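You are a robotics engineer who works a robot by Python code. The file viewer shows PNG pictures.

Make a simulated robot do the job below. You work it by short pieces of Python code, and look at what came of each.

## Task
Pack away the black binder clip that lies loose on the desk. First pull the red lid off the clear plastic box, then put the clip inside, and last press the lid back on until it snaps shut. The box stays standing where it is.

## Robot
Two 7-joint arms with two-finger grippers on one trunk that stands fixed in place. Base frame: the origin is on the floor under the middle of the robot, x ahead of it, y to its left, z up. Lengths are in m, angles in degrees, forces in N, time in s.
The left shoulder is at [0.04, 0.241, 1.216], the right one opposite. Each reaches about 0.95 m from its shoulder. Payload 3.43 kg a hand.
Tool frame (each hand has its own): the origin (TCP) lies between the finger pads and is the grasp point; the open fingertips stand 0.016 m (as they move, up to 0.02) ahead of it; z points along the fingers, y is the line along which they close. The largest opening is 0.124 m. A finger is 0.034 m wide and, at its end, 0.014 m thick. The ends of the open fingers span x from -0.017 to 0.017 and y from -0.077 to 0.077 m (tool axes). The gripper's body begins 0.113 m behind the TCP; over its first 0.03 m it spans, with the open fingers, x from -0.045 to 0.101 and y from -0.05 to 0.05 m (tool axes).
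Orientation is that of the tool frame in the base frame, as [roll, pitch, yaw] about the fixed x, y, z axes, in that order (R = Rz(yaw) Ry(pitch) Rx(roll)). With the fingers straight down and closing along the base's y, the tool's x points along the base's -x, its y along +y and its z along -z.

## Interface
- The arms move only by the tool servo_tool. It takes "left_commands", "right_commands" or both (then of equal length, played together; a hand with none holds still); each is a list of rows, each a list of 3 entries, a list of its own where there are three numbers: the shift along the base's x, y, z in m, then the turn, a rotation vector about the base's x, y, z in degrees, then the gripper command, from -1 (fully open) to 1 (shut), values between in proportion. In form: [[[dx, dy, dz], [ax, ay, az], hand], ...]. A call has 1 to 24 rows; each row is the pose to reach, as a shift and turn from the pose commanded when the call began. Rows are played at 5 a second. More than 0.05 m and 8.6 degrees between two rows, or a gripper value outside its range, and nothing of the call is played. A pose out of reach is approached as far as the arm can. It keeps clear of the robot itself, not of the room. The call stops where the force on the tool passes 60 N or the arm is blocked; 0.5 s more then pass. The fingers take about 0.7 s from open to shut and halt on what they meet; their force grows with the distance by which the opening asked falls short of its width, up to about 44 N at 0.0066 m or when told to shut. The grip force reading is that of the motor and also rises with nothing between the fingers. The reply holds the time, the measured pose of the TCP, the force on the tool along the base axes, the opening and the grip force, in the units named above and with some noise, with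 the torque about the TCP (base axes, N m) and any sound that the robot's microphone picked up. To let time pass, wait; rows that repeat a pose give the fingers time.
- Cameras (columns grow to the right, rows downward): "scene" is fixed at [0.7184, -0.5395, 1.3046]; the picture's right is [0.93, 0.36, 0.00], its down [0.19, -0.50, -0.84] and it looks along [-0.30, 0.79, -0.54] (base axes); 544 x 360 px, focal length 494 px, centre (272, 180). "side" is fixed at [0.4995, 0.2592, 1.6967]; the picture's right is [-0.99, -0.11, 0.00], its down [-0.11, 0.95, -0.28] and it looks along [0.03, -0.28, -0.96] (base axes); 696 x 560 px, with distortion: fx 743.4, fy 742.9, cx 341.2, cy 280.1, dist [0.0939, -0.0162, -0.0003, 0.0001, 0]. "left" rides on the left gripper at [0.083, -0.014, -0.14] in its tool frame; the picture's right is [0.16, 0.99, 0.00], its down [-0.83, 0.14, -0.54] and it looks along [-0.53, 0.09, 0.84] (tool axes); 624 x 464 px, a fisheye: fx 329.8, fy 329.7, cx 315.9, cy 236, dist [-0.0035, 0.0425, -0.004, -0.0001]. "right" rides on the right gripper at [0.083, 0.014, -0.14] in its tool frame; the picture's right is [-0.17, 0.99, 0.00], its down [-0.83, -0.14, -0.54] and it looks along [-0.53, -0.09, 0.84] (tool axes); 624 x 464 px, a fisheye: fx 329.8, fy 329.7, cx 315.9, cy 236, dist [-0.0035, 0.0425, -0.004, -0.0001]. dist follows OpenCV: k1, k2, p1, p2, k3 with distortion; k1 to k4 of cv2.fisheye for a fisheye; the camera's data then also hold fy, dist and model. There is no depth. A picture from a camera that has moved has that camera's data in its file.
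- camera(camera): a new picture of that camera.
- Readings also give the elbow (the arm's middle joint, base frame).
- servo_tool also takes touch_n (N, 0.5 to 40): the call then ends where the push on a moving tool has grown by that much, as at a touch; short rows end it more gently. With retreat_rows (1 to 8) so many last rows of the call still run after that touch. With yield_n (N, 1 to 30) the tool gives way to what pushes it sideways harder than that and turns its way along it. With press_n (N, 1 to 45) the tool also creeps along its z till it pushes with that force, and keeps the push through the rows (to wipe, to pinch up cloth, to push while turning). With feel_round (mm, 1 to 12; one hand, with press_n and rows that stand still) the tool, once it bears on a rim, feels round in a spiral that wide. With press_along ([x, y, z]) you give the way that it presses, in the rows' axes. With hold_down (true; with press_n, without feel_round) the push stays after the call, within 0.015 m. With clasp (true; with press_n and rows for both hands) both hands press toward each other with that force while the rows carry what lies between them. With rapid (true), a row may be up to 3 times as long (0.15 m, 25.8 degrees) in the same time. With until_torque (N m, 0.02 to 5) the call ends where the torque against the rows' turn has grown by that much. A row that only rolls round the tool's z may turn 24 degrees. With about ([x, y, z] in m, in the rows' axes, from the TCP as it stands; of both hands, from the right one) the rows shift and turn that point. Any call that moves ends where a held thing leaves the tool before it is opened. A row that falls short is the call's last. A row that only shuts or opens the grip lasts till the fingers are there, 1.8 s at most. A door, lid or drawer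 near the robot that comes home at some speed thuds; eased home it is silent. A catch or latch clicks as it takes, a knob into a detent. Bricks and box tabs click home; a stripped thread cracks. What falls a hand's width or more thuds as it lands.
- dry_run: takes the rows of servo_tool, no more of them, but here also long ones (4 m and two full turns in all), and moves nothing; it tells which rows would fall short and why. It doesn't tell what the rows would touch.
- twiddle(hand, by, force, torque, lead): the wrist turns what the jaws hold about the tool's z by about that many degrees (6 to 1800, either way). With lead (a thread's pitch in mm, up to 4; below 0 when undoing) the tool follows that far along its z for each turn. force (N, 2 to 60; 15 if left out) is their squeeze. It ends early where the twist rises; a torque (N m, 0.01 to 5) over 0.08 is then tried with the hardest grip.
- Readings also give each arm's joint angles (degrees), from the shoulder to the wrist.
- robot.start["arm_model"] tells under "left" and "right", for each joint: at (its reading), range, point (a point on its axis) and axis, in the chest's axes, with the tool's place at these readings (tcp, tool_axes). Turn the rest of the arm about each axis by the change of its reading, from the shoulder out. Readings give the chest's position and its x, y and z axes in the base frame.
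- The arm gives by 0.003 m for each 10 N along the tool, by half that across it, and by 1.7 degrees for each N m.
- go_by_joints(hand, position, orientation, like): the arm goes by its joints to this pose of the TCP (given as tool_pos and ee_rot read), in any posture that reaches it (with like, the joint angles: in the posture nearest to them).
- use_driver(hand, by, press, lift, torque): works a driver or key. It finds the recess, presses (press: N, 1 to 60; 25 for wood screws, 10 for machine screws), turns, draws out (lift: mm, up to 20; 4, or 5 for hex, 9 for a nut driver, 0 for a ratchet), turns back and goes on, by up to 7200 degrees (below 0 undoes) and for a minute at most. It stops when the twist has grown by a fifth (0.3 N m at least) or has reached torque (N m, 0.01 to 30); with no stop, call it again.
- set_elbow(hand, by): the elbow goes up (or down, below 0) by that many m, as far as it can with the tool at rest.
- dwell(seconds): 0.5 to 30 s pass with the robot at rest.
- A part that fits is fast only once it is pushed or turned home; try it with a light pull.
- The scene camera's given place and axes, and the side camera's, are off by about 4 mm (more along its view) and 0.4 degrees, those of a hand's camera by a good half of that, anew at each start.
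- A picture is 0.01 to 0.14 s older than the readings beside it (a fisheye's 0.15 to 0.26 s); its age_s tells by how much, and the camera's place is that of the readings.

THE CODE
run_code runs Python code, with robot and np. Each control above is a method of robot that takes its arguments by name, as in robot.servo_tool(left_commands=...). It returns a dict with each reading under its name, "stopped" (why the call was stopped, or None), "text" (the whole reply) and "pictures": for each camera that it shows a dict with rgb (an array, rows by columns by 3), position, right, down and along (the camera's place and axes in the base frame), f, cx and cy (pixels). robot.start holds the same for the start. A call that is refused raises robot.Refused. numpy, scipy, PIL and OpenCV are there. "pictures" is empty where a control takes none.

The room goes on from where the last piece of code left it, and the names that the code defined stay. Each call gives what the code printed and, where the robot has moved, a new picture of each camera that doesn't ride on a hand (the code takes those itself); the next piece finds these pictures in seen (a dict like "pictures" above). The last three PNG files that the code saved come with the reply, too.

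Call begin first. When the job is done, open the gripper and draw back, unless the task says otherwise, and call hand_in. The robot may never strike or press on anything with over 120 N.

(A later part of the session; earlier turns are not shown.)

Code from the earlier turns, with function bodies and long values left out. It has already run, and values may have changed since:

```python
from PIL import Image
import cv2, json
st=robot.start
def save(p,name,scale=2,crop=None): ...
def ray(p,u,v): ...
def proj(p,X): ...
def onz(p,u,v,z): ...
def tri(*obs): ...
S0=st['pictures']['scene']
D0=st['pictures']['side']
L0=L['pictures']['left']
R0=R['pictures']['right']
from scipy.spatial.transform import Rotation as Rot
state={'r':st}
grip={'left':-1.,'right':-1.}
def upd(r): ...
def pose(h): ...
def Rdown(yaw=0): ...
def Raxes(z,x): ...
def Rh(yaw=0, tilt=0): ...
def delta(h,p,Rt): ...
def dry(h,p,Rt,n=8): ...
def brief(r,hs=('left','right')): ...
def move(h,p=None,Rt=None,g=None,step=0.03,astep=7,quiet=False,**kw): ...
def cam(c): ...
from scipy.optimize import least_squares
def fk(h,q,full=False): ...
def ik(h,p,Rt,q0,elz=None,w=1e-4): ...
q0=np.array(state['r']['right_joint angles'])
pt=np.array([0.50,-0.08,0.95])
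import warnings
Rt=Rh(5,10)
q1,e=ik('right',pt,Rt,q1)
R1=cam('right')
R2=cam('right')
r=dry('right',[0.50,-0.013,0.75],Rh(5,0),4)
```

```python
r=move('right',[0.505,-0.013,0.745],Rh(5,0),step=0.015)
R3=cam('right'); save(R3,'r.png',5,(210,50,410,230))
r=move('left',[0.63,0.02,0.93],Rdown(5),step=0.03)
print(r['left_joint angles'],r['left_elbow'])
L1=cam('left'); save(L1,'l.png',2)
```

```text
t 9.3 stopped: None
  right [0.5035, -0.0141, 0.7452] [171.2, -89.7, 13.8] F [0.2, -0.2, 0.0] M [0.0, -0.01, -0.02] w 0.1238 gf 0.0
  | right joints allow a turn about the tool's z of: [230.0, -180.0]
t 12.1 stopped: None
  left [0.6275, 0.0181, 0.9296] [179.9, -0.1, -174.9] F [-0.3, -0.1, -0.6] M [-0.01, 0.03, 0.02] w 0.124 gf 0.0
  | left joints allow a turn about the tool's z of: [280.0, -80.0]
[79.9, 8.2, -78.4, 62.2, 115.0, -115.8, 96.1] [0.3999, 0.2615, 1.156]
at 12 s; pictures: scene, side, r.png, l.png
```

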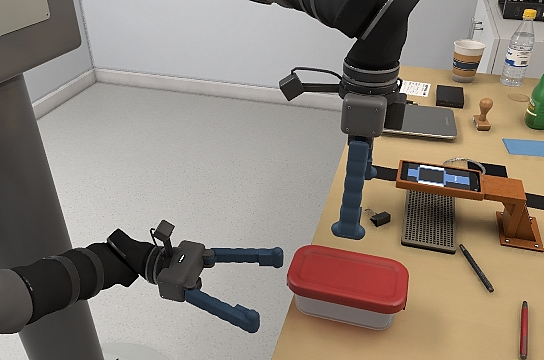

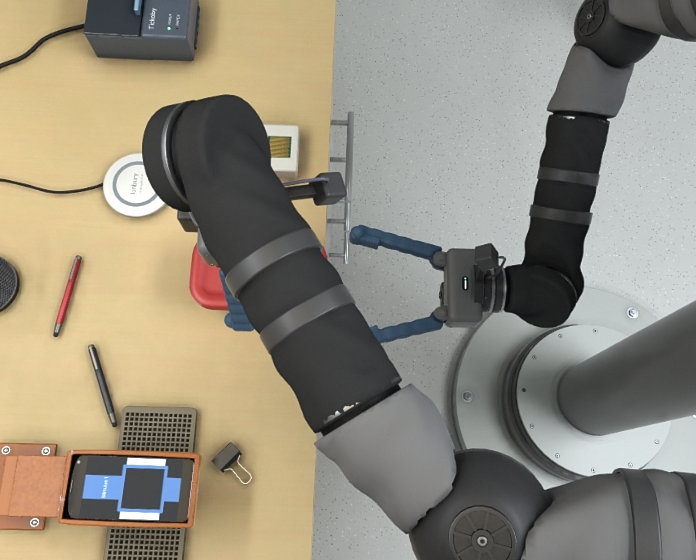

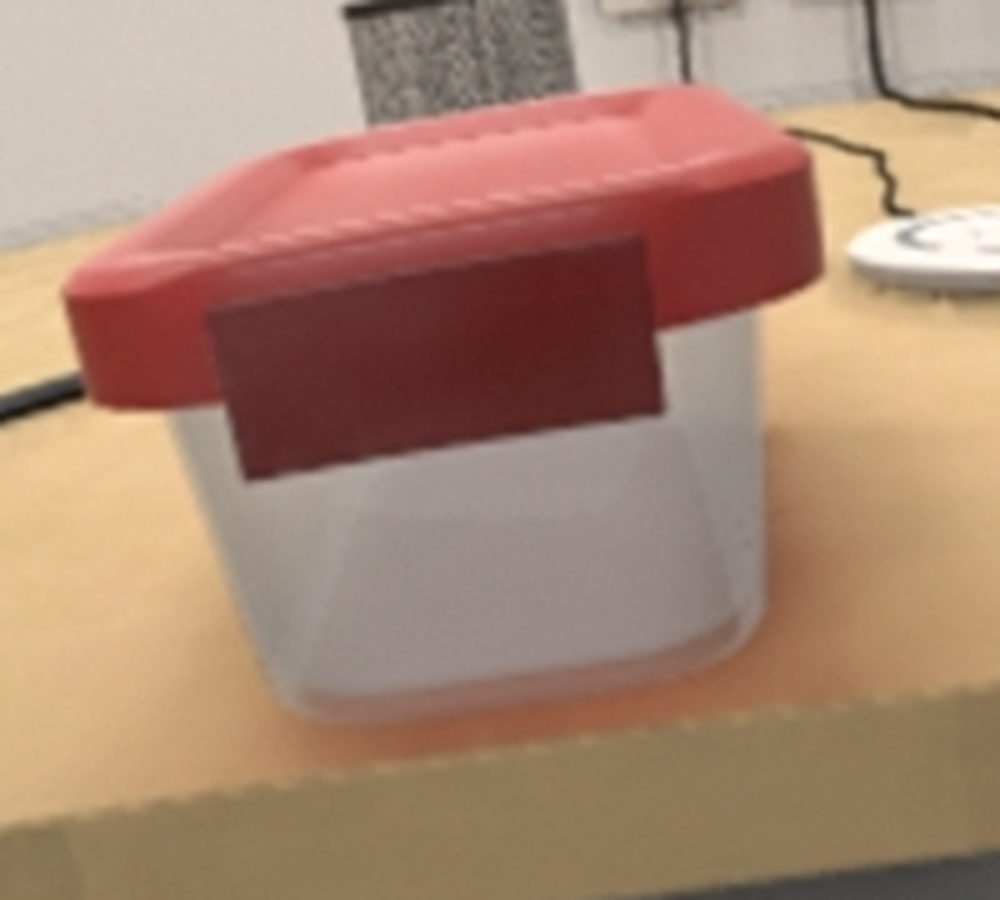

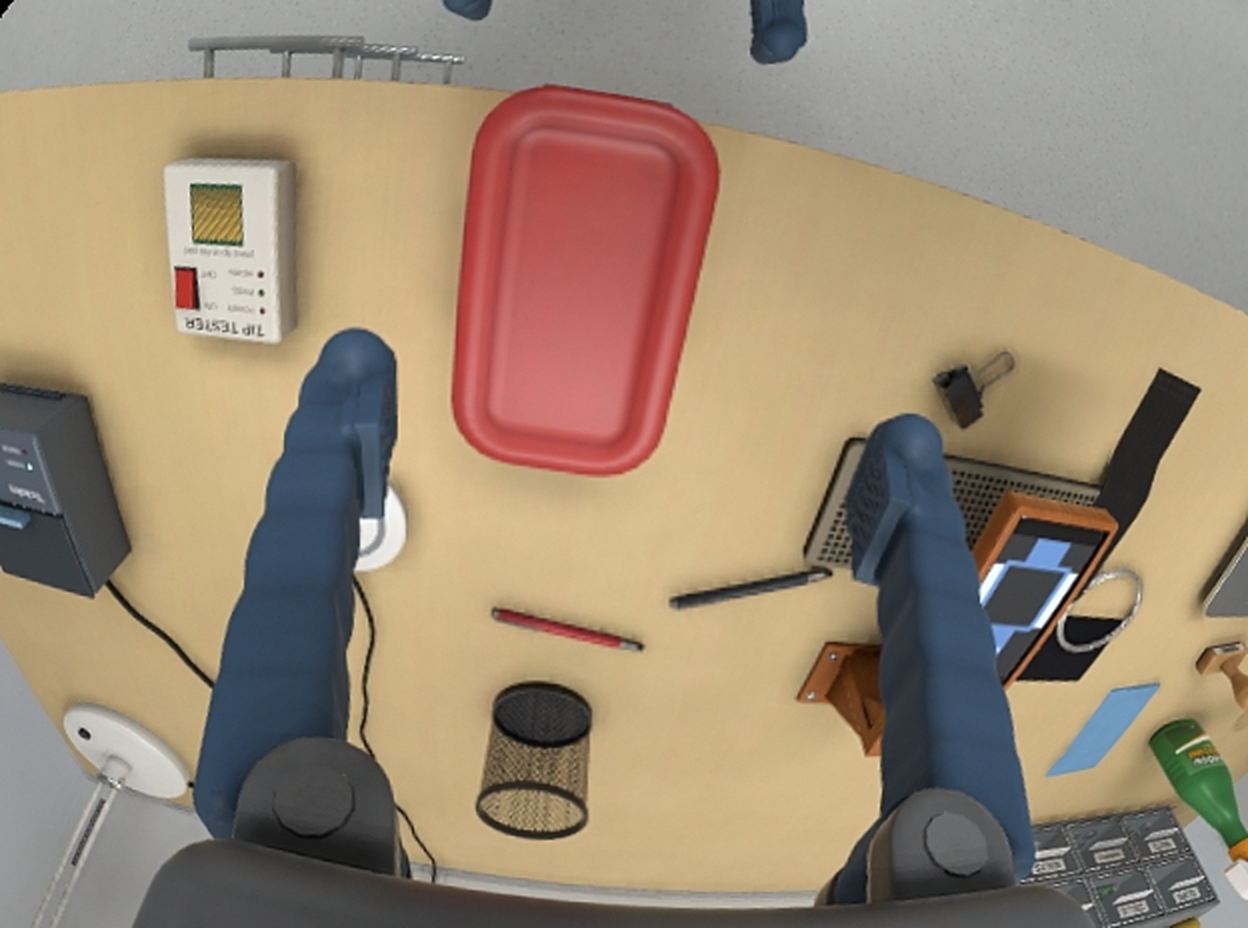

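```python
for nm,a,b in [('flap TL',(541/2,371/2),(210+206/5,50+315/5)),('TR',(689/2,349/2),(210+644/5,50+233/5)),('BL',(552/2,426/2),(210+247/5,50+483/5)),('BR',(695/2,405/2),(210+664/5,50+411/5))]:
    print(nm,tri((R2,*a),(R3,*b)))
def redmask(p,seed,thr=0.0):
    im=np.asarray(p['rgb']).astype(float)
    s=(im[...,0]-im[...,1])/(im.sum(2)+10) - 1.0*np.maximum(0,im[...,1]-im[...,2])/(im.sum(2)+10)
    m=(s>0.09+thr).astype(np.uint8)
    m=cv2.morphologyEx(m,cv2.MORPH_OPEN,np.ones((3,3),np.uint8))
    n,lab=cv2.connectedComponents(m)
    return (lab==lab[int(seed[1]),int(seed[0])]).astype(np.uint8)
def norm_pts(p,uv):
    f=p['f']; fy=p.get('fy',f); m=p.get('model')
    K=np.array([[f,0,p['cx']],[0,fy,p['cy']],[0,0,1.]]);pt=np.array(uv,float).reshape(-1,1,2)
    if m=='fisheye': return cv2.fisheye.undistortPoints(pt,K,np.array(p['dist'],float))[:,0]
    return cv2.undistortPoints(pt,K,np.array(p['dist'],float) if m=='radial' else np.zeros(5))[:,0]
def rrect(a,b,r,z,n=8):
    P=[]
    for k,(sx,sy) in enumerate([(1,1),(-1,1),(-1,-1),(1,-1)]):
        for t in np.linspace(0,np.pi/2,n)+k*np.pi/2:
            P.append([sx*(a-r)+r*np.cos(t),sy*(b-r)+r*np.sin(t),z])
    return np.array(P)
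def place(P,cx,cy,yaw,dz=0):
    return Rot.from_euler('z',yaw,degrees=True).apply(P)+[cx,cy,dz]
def lidpts(x):
    cx,cy,yaw,a,b,r,z0,z1=x
    P=np.vstack([rrect(a,b,r,z0),rrect(a,b,r,z1-0.005),rrect(a-0.006,b-0.006,r-0.006,z1),
       [[s*(a+0.002),t*0.024,z] for s in(1,-1) for t in (1,-1) for z in (z0-0.008,z0+0.010)]])
    return place(P,cx,cy,yaw)
ANG=np.linspace(0,2*np.pi,48,endpoint=False);DIR=np.stack([np.cos(ANG),np.sin(ANG)],1)
def supp_obs(p,m):
    c=max(cv2.findContours(m,cv2.RETR_EXTERNAL,cv2.CHAIN_APPROX_NONE)[0],key=len)[:,0]
    return (norm_pts(p,c+0.5)@DIR.T).max(0)+0.5/p['f']
def supp_mod(p,X):
    X=X-p['position'];z=X@p['along'];n=np.stack([X@p['right']/z,X@p['down']/z],1)
    return (n@DIR.T).max(0),z.mean()
views={'L0':L0,'L1':L1,'R0':R0,'R1':R1,'R2':R2,'R3':R3,'S0':S0,'D0':D0}
obs={}
for k,p in views.items():
    m=redmask(p,proj(p,[0.629,-0.002,0.796])[0]);obs[k]=supp_obs(p,m);print(k,m.sum())
def fit(keys,x0=[0.629,-0.002,5,0.085,0.048,0.024,0.785,0.803]):
    def f(x):
        X=lidpts(x);e=[]
        for k in keys:
            s,z=supp_mod(views[k],X);e+=list((s-obs[k])*z*(0.3 if k in('S0','D0','L0','R0') else 1))
        return e
    s=least_squares(f,x0,x_scale=[1,1,500,1,1,1,1,1],loss='soft_l1',f_scale=0.001);print(keys,s.x,np.std(s.fun));return s.x
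X1=fit(list(views));fit(['R0','R1','R2','R3']);fit(['L0','L1','S0','D0']);
def overlay(p,Xs,name,scale=3,crop=None):
    im=cv2.resize(np.asarray(p['rgb']).astype(np.uint8),None,fx=scale,fy=scale,interpolation=cv2.INTER_CUBIC)
    for X in Xs:
        uv=(proj(p,X)*scale).astype(np.int32);cv2.polylines(im,[uv],True,(0,255,0),1)
    if crop: im=im[int(crop[1]*scale):int(crop[3]*scale),int(crop[0]*scale):int(crop[2]*scale)]
    Image.fromarray(im).save(name)
P=lidpts(X1)
overlay(R3,[P[:32],P[32:64],P[64:96]],'a.png',5,(210,50,410,230))
overlay(L1,[P[:32],P[32:64],P[64:96]],'b.png',4,(200,20,400,260))
```

```text
flap TL (array([0.554 , 0.0215, 0.7969]), [0.0002, 0.0002])
TR (array([ 0.5543, -0.03  ,  0.798 ]), [0.0005, 0.0005])
BL (array([0.5552, 0.0224, 0.7748]), [0.0003, 0.0003])
BR (array([ 0.5569, -0.0292,  0.7759]), [0.0004, 0.0004])
L0 6226
L1 21273
R0 4805
R1 9810
R2 9719
R3 8009
S0 6241
D0 9963
['L0', 'L1', 'R0', 'R1', 'R2', 'R3', 'S0', 'D0'] [0.633  0.0002 3.8618 0.084  0.0472 0.0224 0.7882 0.8081] 0.0016253720986718048
['R0', 'R1', 'R2', 'R3'] [0.6388 0.0032 4.8446 0.0864 0.0504 0.0324 0.7857 0.8055] 0.0010588036890755012
['L0', 'L1', 'S0', 'D0'] [ 0.6328 -0.0026  4.4356  0.084   0.0489  0.0263  0.7887  0.81  ] 0.0005983931905032976
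at 12 s; pictures: a.png, b.png
```

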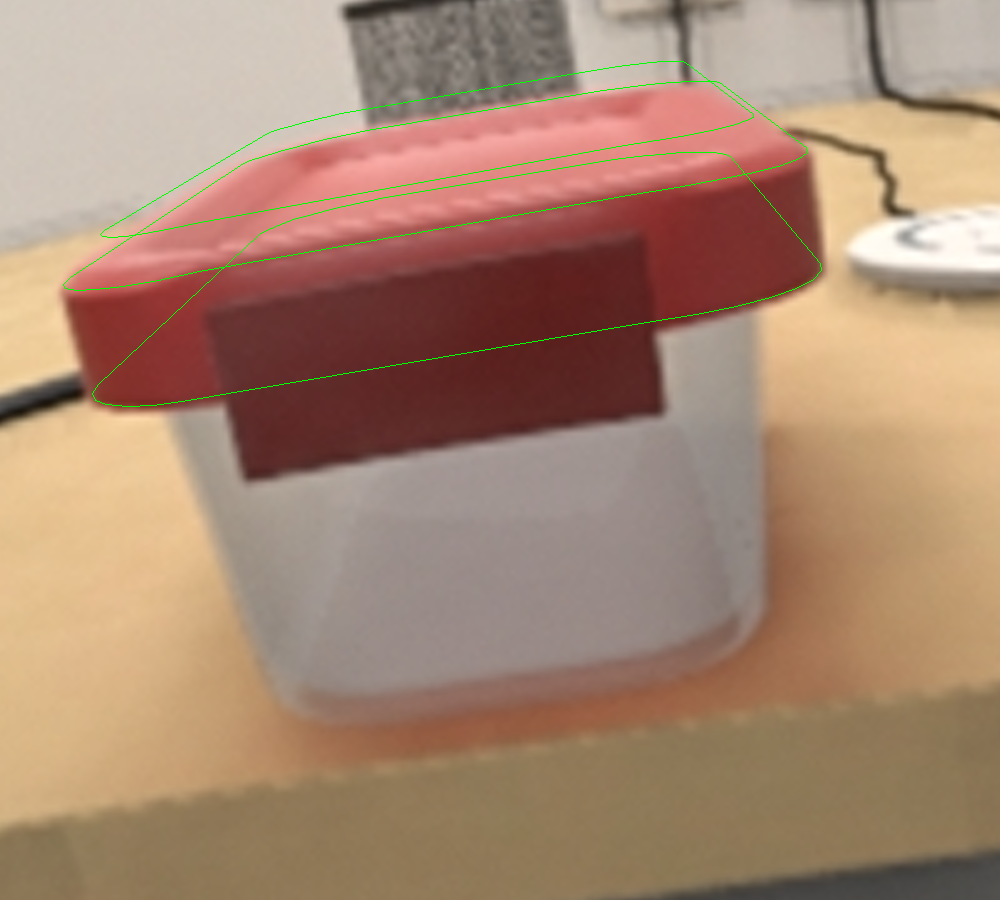

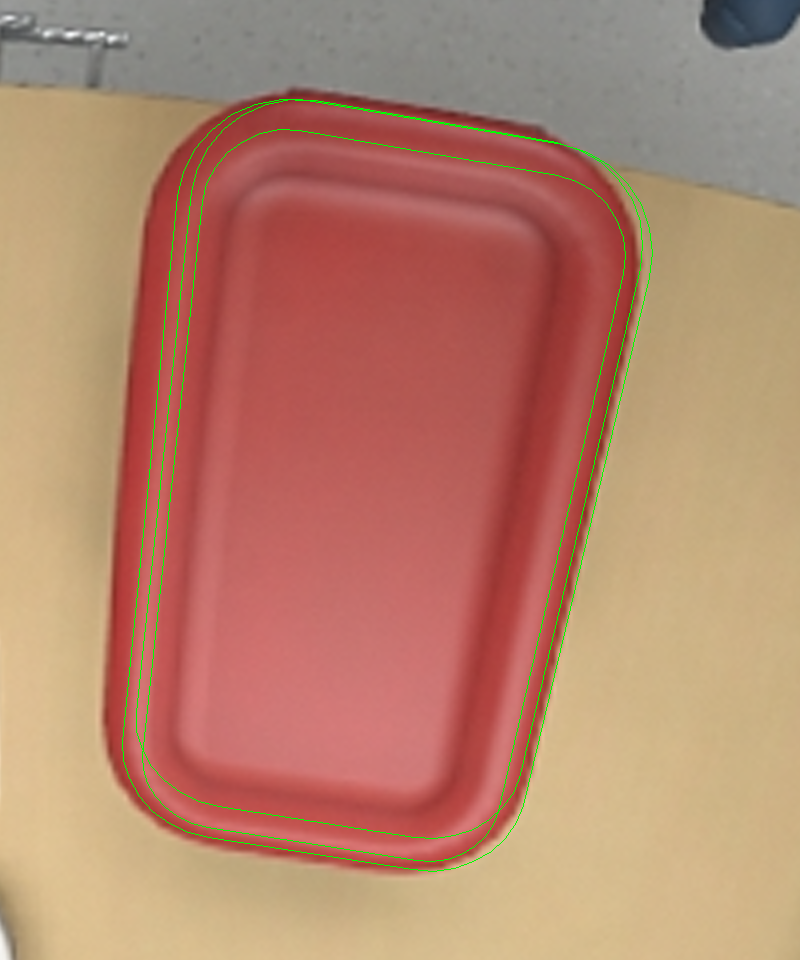

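```python
def gval(w): return float(np.clip(1-2*w/0.124,-1,1))
def setgrip(h,g,n=2,quiet=False):
    grip[h]=g
    r=upd(robot.servo_tool(**{h+'_commands':[[[0,0,0],[0,0,0],g]]*n}))
    if not quiet: brief(r,(h,))
    return r
move('right',[0.49,-0.014,0.77],Rh(4.5,0),quiet=True)
setgrip('right',1,4); Rc=cam('right')
setgrip('right',gval(0.08),4)
move('left',[0.63,0.125,0.85],Rdown(4.5),g=1,quiet=True)
move('left',[0.63,0.125,0.785],Rdown(4.5),step=0.02)
Lc=cam('left')
r=move('left',[0.63,0.125,0.745],Rdown(4.5),step=0.002,touch_n=3)
r=upd(robot.dwell(seconds=0.6));brief(r,('left',))
Lt=cam('left')
move('left',[0.63,0.125,0.87],Rdown(4.5),step=0.02)
save(Rc,'r.png',1.5);save(Lc,'l.png',1.5)
save(cam('side'),'a.png',5,(330,200,530,380))
```

```text
t 14.8 stopped: None
  right [0.4895, -0.0126, 0.7694] [56.2, -89.6, 128.4] F [-0.3, 0.6, 0.5] M [0.03, -0.01, 0.01] w 0.0 gf 40.8
  | right joints allow a turn about the tool's z of: [230.0, -190.0]
t 16.6 stopped: None
  right [0.4895, -0.0126, 0.7694] [55.7, -89.5, 128.9] F [0.6, 0.8, 1.2] M [-0.01, 0.04, -0.01] w 0.0801 gf 0.0
  | right joints allow a turn about the tool's z of: [230.0, -190.0]
t 19.9 stopped: None
  left [0.6303, 0.1221, 0.7842] [-179.9, -0.1, -175.7] F [-0.3, 0.4, -0.5] M [0.03, 0.0, -0.02] w 0.0 gf 38.4
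  | left joints allow a turn about the tool's z of: [250.0, -90.0]
t 23.8 stopped: stopped in row 17 (left hand): the force on the tool changed by as much as was asked; the commanded pose now lies on the row's line, as far along as the tool got
  left [0.6297, 0.1254, 0.7562] [-179.8, 0.0, -175.7] F [0.0, -0.4, 0.3] M [-0.03, 0.0, 0.01] w 0.0 gf 39.0
  | left joints allow a turn about the tool's z of: [240.0, -100.0]
  | stopped in row 17 (left hand): the force on the tool changed by as much as was asked; the commanded pose now lies on the row's line, as far along as the tool got
t 24.4 stopped: None
  left [0.6297, 0.1254, 0.7562] [-179.7, 0.0, -175.6] F [0.5, -0.6, -0.5] M [0.01, 0.03, 0.02] w 0.0 gf 38.2
t 26.1 stopped: None
  left [0.6295, 0.1252, 0.8688] [179.8, 0.1, -175.6] F [0.5, -0.4, 0.4] M [-0.04, 0.01, 0.02] w 0.0 gf 38.6
  | left joints allow a turn about the tool's z of: [260.0, -90.0]
at 26 s; pictures: scene, side, r.png, l.png, a.png
```

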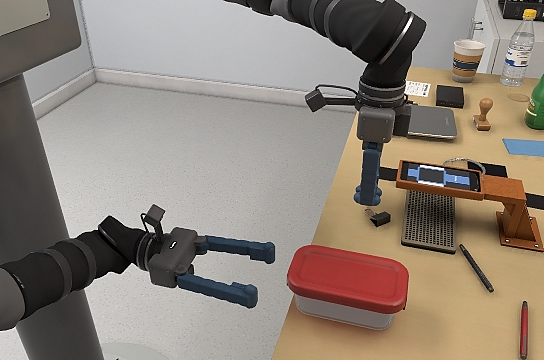

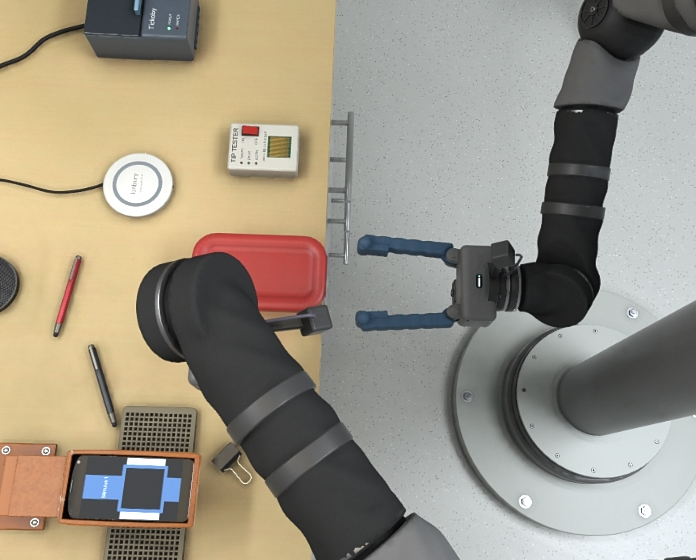

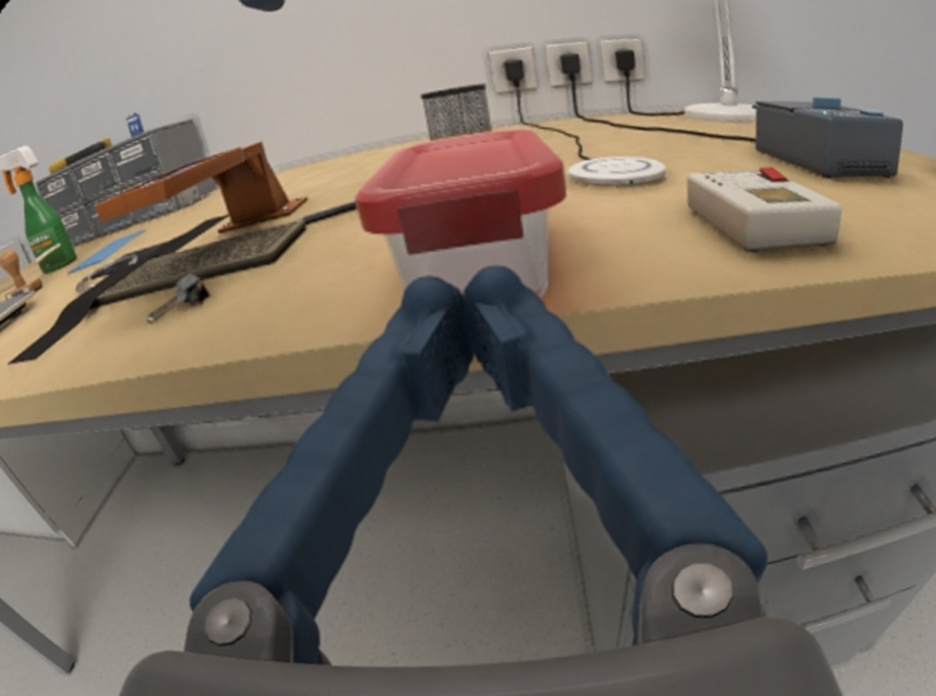

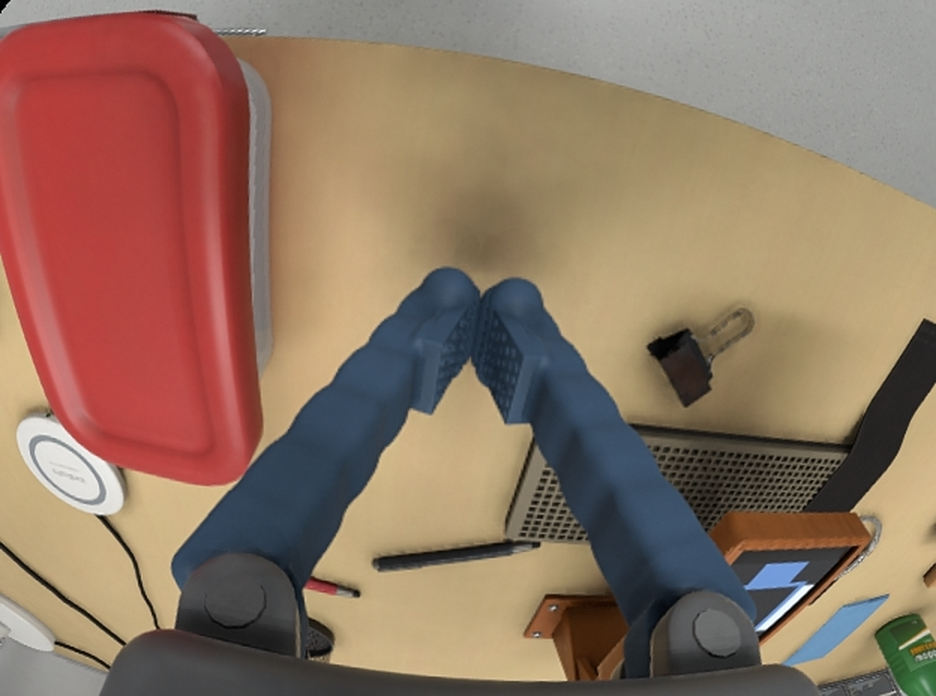

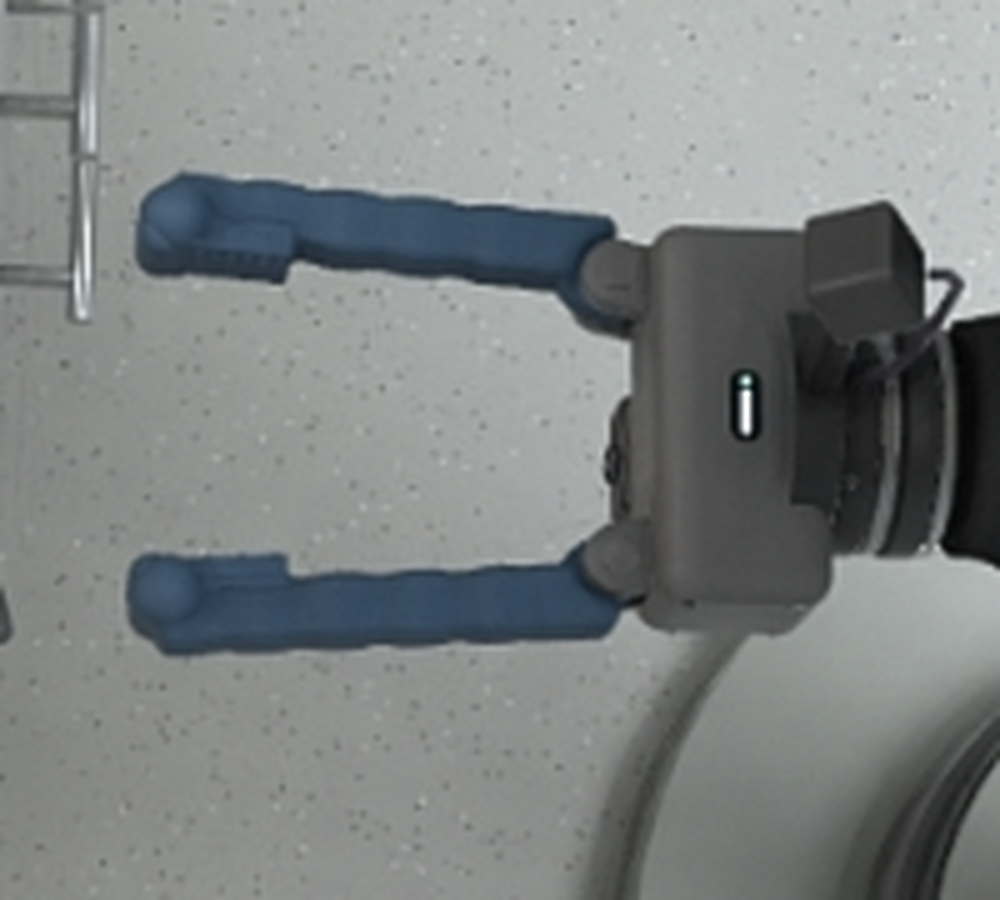

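```python
def toolframe(p,h):
    # recover the tool frame from the camera's data
    s=1 if h=='left' else -1
    Rc_=np.stack([p['right'],p['down'],p['along']],1)
    P0=L0 if h=='left' else R0
    Rt0=Rot.from_euler('xyz',st[h+'_ee_rot'],degrees=True).as_matrix();t0=np.array(st[h+'_tool_pos'])
    Rc0=np.stack([P0['right'],P0['down'],P0['along']],1)
    Rtc=Rt0.T@Rc0;ttc=Rt0.T@(P0['position']-t0)
    Rt=Rc_@Rtc.T;return p['position']-Rt@ttc,Rt
for p,h,nm in ((Lc,'left','a.png'),(Rc,'right','b.png')):
    t,Rt=toolframe(p,h)
    X=[np.array([[x,0,z] for x,z in ((0.017,0.016),(-0.017,0.016),(-0.017,-0.0),(0.017,-0.0))])@Rt.T+t]
    overlay(p,X,nm,8,(255,165,375,295))
    for nm2,uv in (('l',(235,603) if h=='left' else (228,622)),('r',(718,634) if h=='left' else (703,589))):
        o,d=ray(p,uv[0]/1.5,uv[1]/1.5);o=Rt.T@(o-t);d=Rt.T@d
        print(h,nm2,[o+d*(x-o[0])/d[0] for x in (0.02,0.03)])
for nm,uv in [('wall top L',(168,412)),('wall top R',(757,312)),('wall bot L',(275,695)),('wall bot R',(767,605))]:
    o,d=ray(R3,210+uv[0]/5,50+uv[1]/5);print(nm,o+d*(0.58-o[0])/d[0])
```

```text
left l [array([ 0.02  , -0.0363, -0.1095]), array([ 0.03  , -0.0328, -0.1141])]
left r [array([ 0.02  ,  0.037 , -0.1092]), array([ 0.03  ,  0.0292, -0.1139])]
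right l [array([ 0.02  , -0.0347, -0.1086]), array([ 0.03  , -0.0268, -0.1136])]
right r [array([ 0.02  ,  0.036 , -0.1084]), array([ 0.03  ,  0.0326, -0.1135])]
wall top L [0.58   0.0388 0.7801]
wall top R [ 0.58   -0.0424  0.7816]
wall bot L [0.58   0.0339 0.735 ]
wall bot R [ 0.58   -0.039   0.7398]
at 26 s; pictures: a.png, b.png
```

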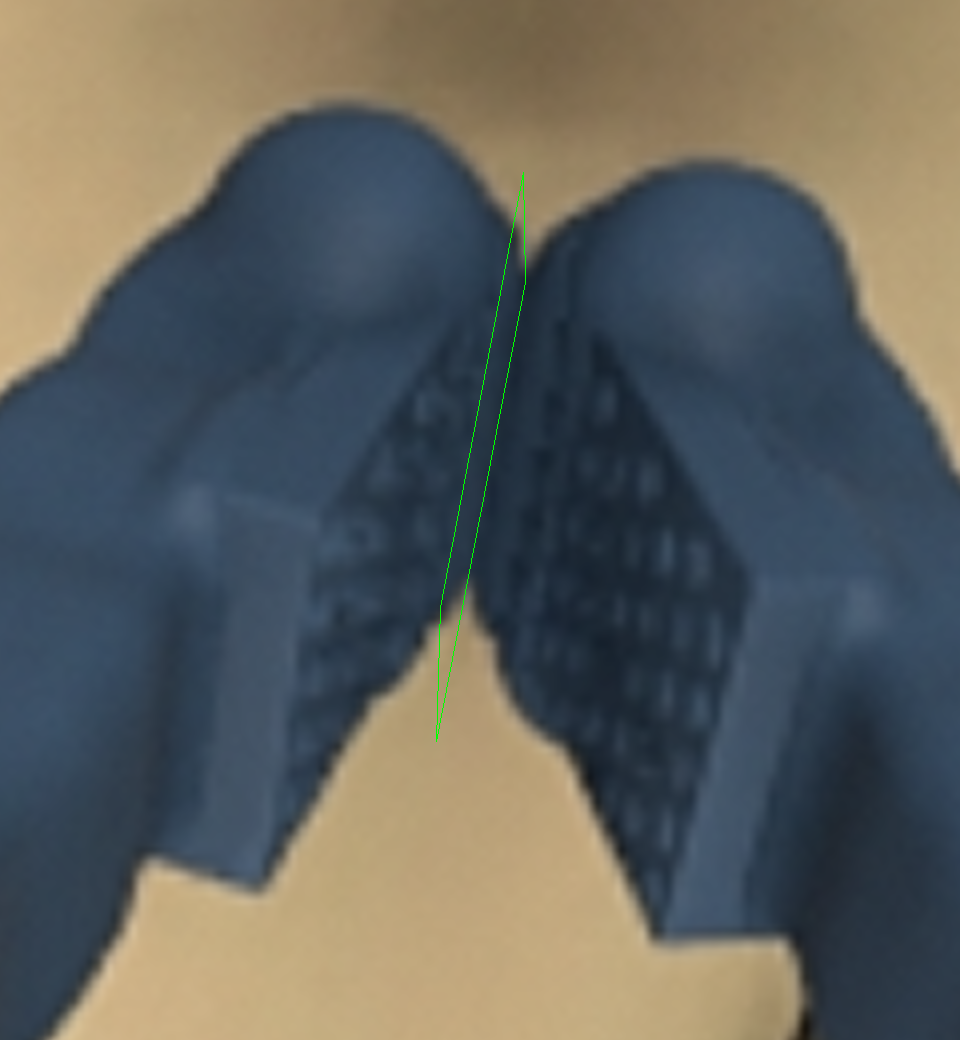

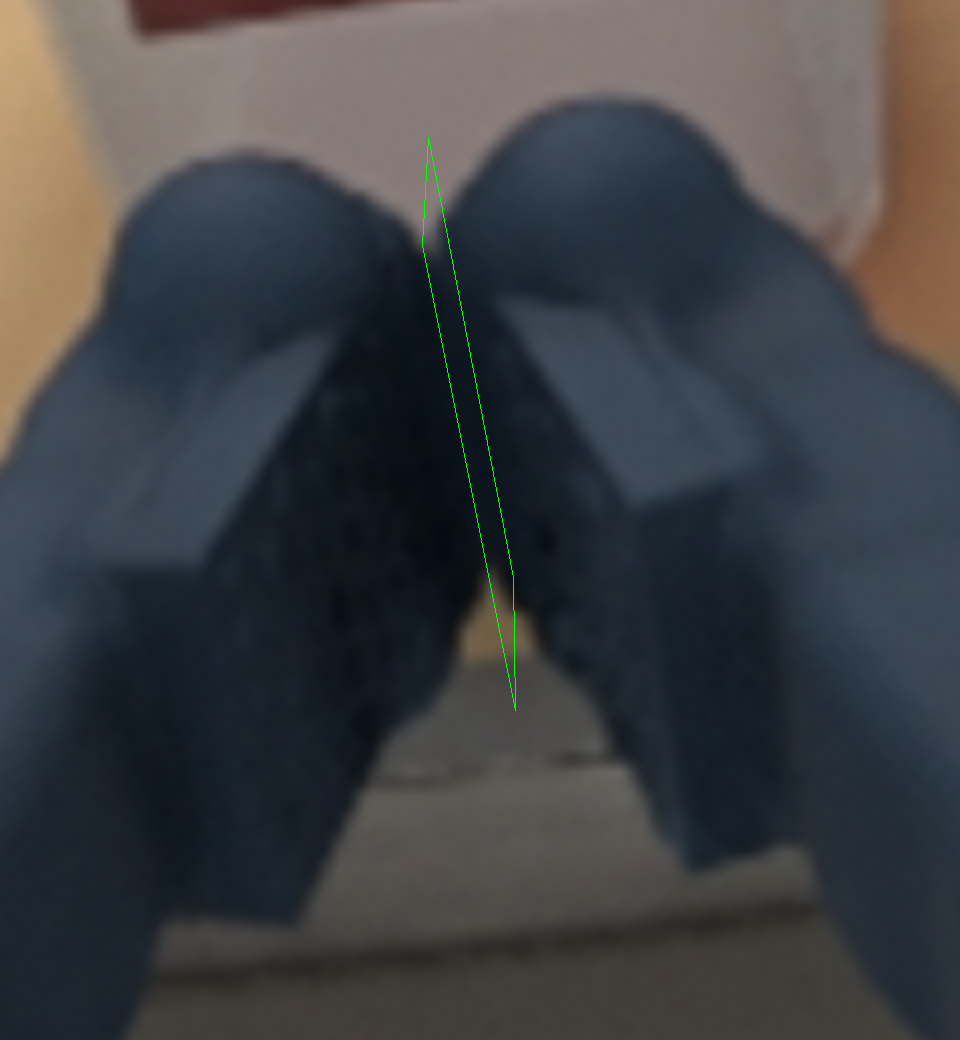

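```python
print('desk edge',onz(D0,325,300,0.738),onz(D0,331,120,0.738),onz(R3,210+500/5,50+752/5,0.738))
setgrip('right',-1,3,True)
YAW=4.5
move('right',[0.52,-0.0068,0.762],Rh(YAW,0),step=0.015,quiet=True)
move('right',[0.52,-0.0068,0.762],Rh(YAW,0))
r=move('right',[0.615,0.0007,0.761],Rh(YAW,0),step=0.005,touch_n=4)
R4=cam('right');save(R4,'r.png',2)
save(cam('scene'),'s.png',5,(190,210,430,360))
```

```text
desk edge [0.549  0.0122 0.738 ] [ 0.5717 -0.2524  0.738 ] [ 0.5466 -0.0042  0.738 ]
t 28.9 stopped: None
  right [0.5197, -0.0059, 0.7625] [163.2, -89.9, 20.9] F [-0.1, -0.3, 0.7] M [0.04, 0.02, -0.01] w 0.1237 gf 0.0
  | right joints allow a turn about the tool's z of: [230.0, -180.0]
t 33.4 stopped: None
  right [0.6139, 0.0012, 0.7619] [171.8, -89.9, 12.8] F [0.2, -1.2, 0.5] M [-0.02, 0.03, 0.01] w 0.1237 gf 0.1
  | right joints allow a turn about the tool's z of: [230.0, -170.0]
at 33 s; pictures: scene, side, r.png, s.png
```

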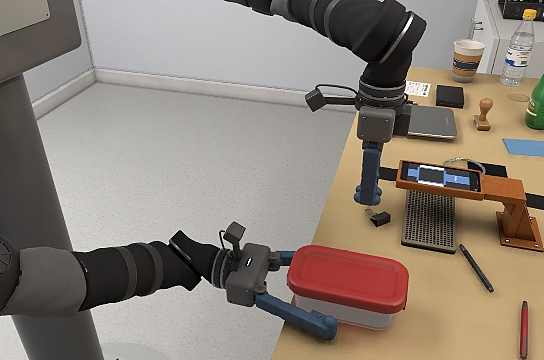

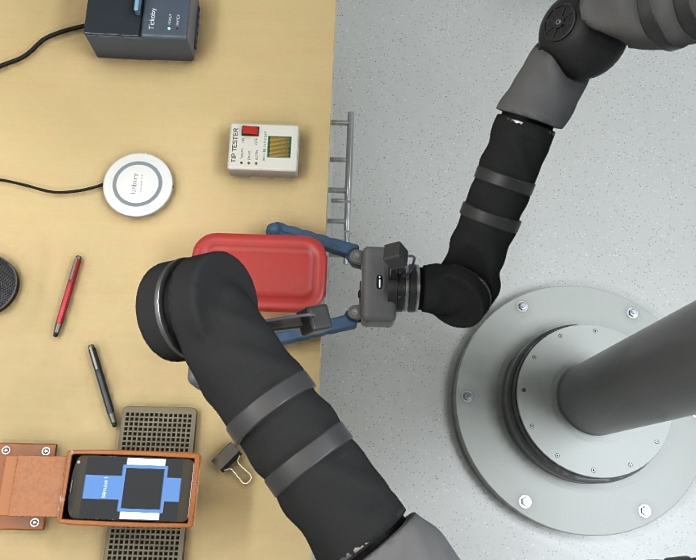

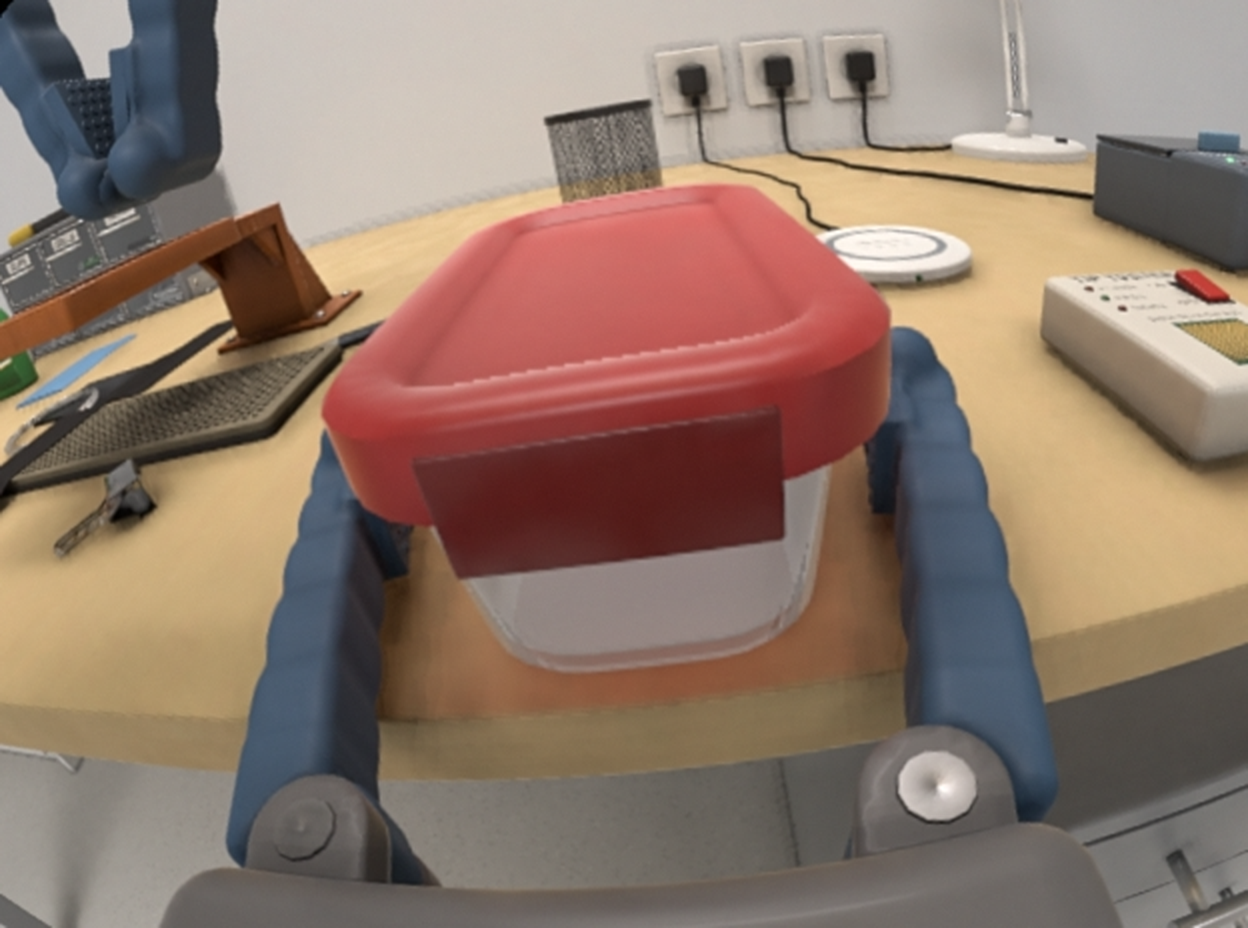

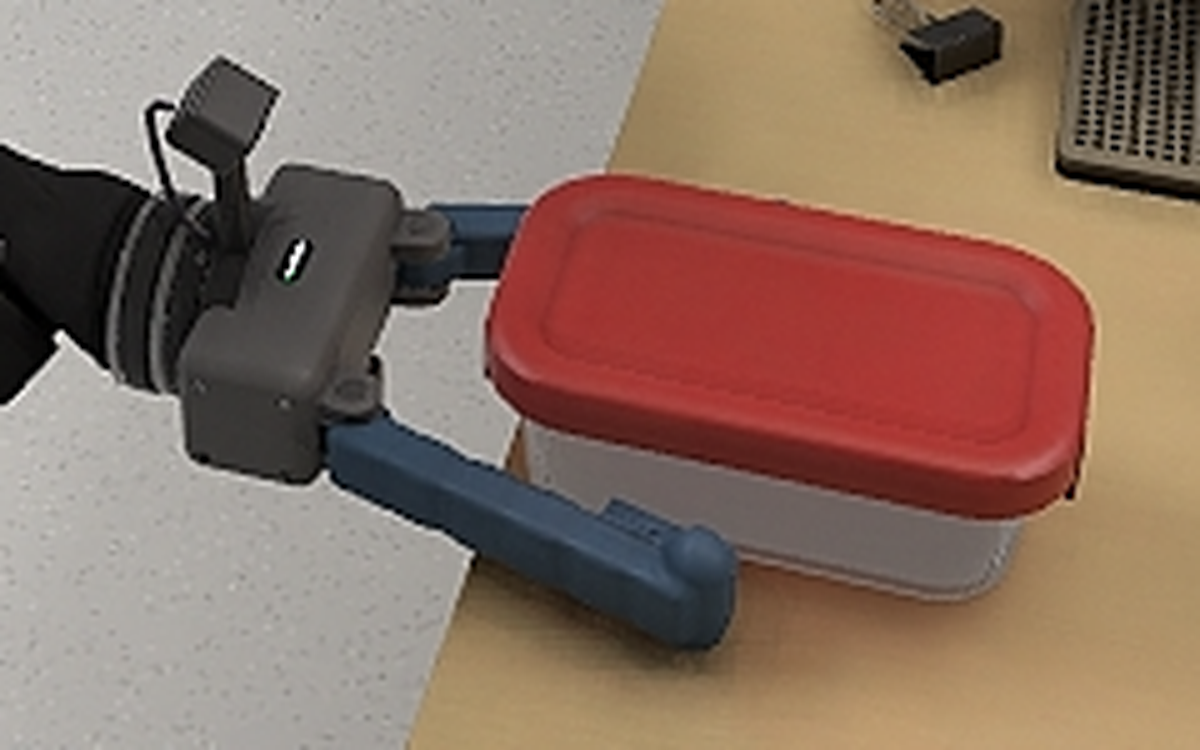

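```python
def addview(k,p,seed=[0.629,-0.002,0.796]):
    views[k]=p;m=redmask(p,proj(p,seed)[0]);obs[k]=supp_obs(p,m);return m
def lidpts(x):
    cx,cy,yaw,a,b,r,z0,z1=x
    P=np.vstack([rrect(a,b,r,z0),rrect(a,b,r,z1-0.004),rrect(a-0.005,b-0.005,r-0.005,z1),
       [[s*(a+0.0015),t*0.0258,z] for s in(1,-1) for t in (1,-1) for z in (z0-0.0105,z0+0.011)]])
    return place(P,cx,cy,yaw)
addview('R4',R4);addview('Rc',Rc)
XR=fit(['R0','R1','R2','R3','R4','Rc'])
XL=fit(['L0','L1','S0','D0'])
for nm,a,b in [('flap TL',(415/2,461/2),(541/2,371/2)),('TR',(778/2,407/2),(689/2,349/2)),('BL',(458/2,579/2),(552/2,426/2)),('BR',(784/2,539/2),(695/2,405/2))]:
    print(nm,tri((R4,*a),(R2,*b)))
P=lidpts(XR)
overlay(R4,[P[:32],P[32:64],P[64:96]],'a.png',3,(140,70,480,350))
```

```text
['R0', 'R1', 'R2', 'R3', 'R4', 'Rc'] [0.6353 0.0025 4.7002 0.0825 0.0489 0.024  0.7896 0.8078] 0.0016896336040983168
['L0', 'L1', 'S0', 'D0'] [ 0.6328 -0.0026  4.4469  0.084   0.0489  0.0265  0.7894  0.8089] 0.0006202592653536962
flap TL (array([0.548 , 0.0202, 0.8014]), [0.002, 0.002])
TR (array([ 0.5705, -0.0294,  0.7923]), [0.0011, 0.0011])
BL (array([0.5505, 0.0222, 0.7782]), [0.0014, 0.0014])
BR (array([ 0.5598, -0.0288,  0.7745]), [0.0003, 0.0003])
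at 33 s; pictures: a.png
```

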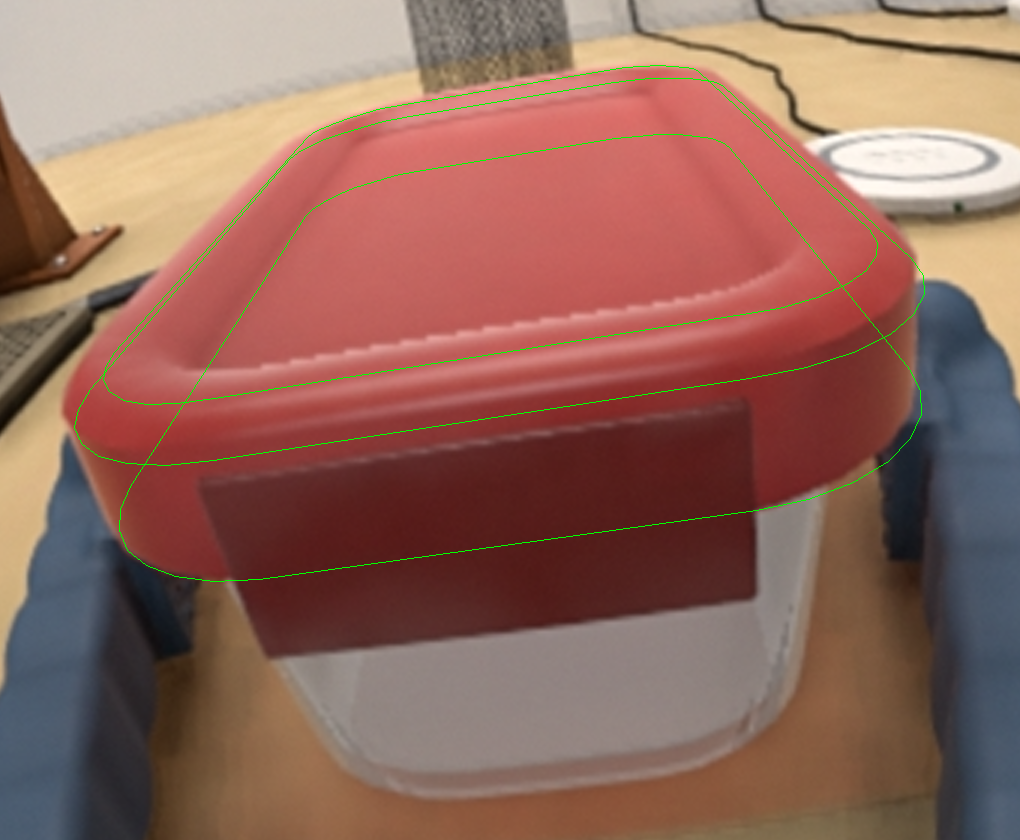

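```python
r=move('right',[0.627,0.0018,0.7595],Rh(YAW,0),step=0.003,touch_n=4)
for w in (0.10,0.090,0.086,0.082,0.078,0.074):
    r=setgrip('right',gval(w),2,True)
    print(w,r['right_gripper_width'],r['right_grip_force'],r['right_force'],r['right_moment'],r['right_tool_pos'])
    if r['right_grip_force']>12: break
R5=cam('right');save(R5,'r.png',2)
save(cam('scene'),'s.png',5,(190,210,430,360))
```

```text
t 34.8 stopped: None
  right [0.6266, 0.0015, 0.7594] [161.6, -89.7, 22.9] F [0.6, 0.4, -0.4] M [0.02, -0.01, 0.03] w 0.1237 gf 0.1
  | right joints allow a turn about the tool's z of: [230.0, -170.0]
0.1 0.0995 0.0 [0.0, 0.4, 0.5] [-0.01, 0.01, 0.01] [0.6268, 0.0013, 0.7592]
0.09 0.0894 0.1 [0.0, 0.0, 0.9] [0.0, -0.01, 0.0] [0.6268, 0.0013, 0.7592]
0.086 0.0858 0.1 [-0.2, -0.4, -0.6] [-0.03, 0.05, -0.03] [0.6268, 0.0012, 0.7591]
0.082 0.0819 0.1 [-0.4, -0.7, -0.1] [0.0, -0.02, 0.02] [0.6268, 0.0012, 0.7591]
0.078 0.079 2.5 [-0.1, 0.0, 0.3] [-0.02, -0.01, 0.0] [0.6267, 0.0012, 0.7591]
0.074 0.0788 21.4 [-0.4, -0.4, -0.5] [0.02, -0.04, 0.0] [0.6268, 0.0012, 0.7591]
at 41 s; pictures: scene, side, r.png, s.png
```

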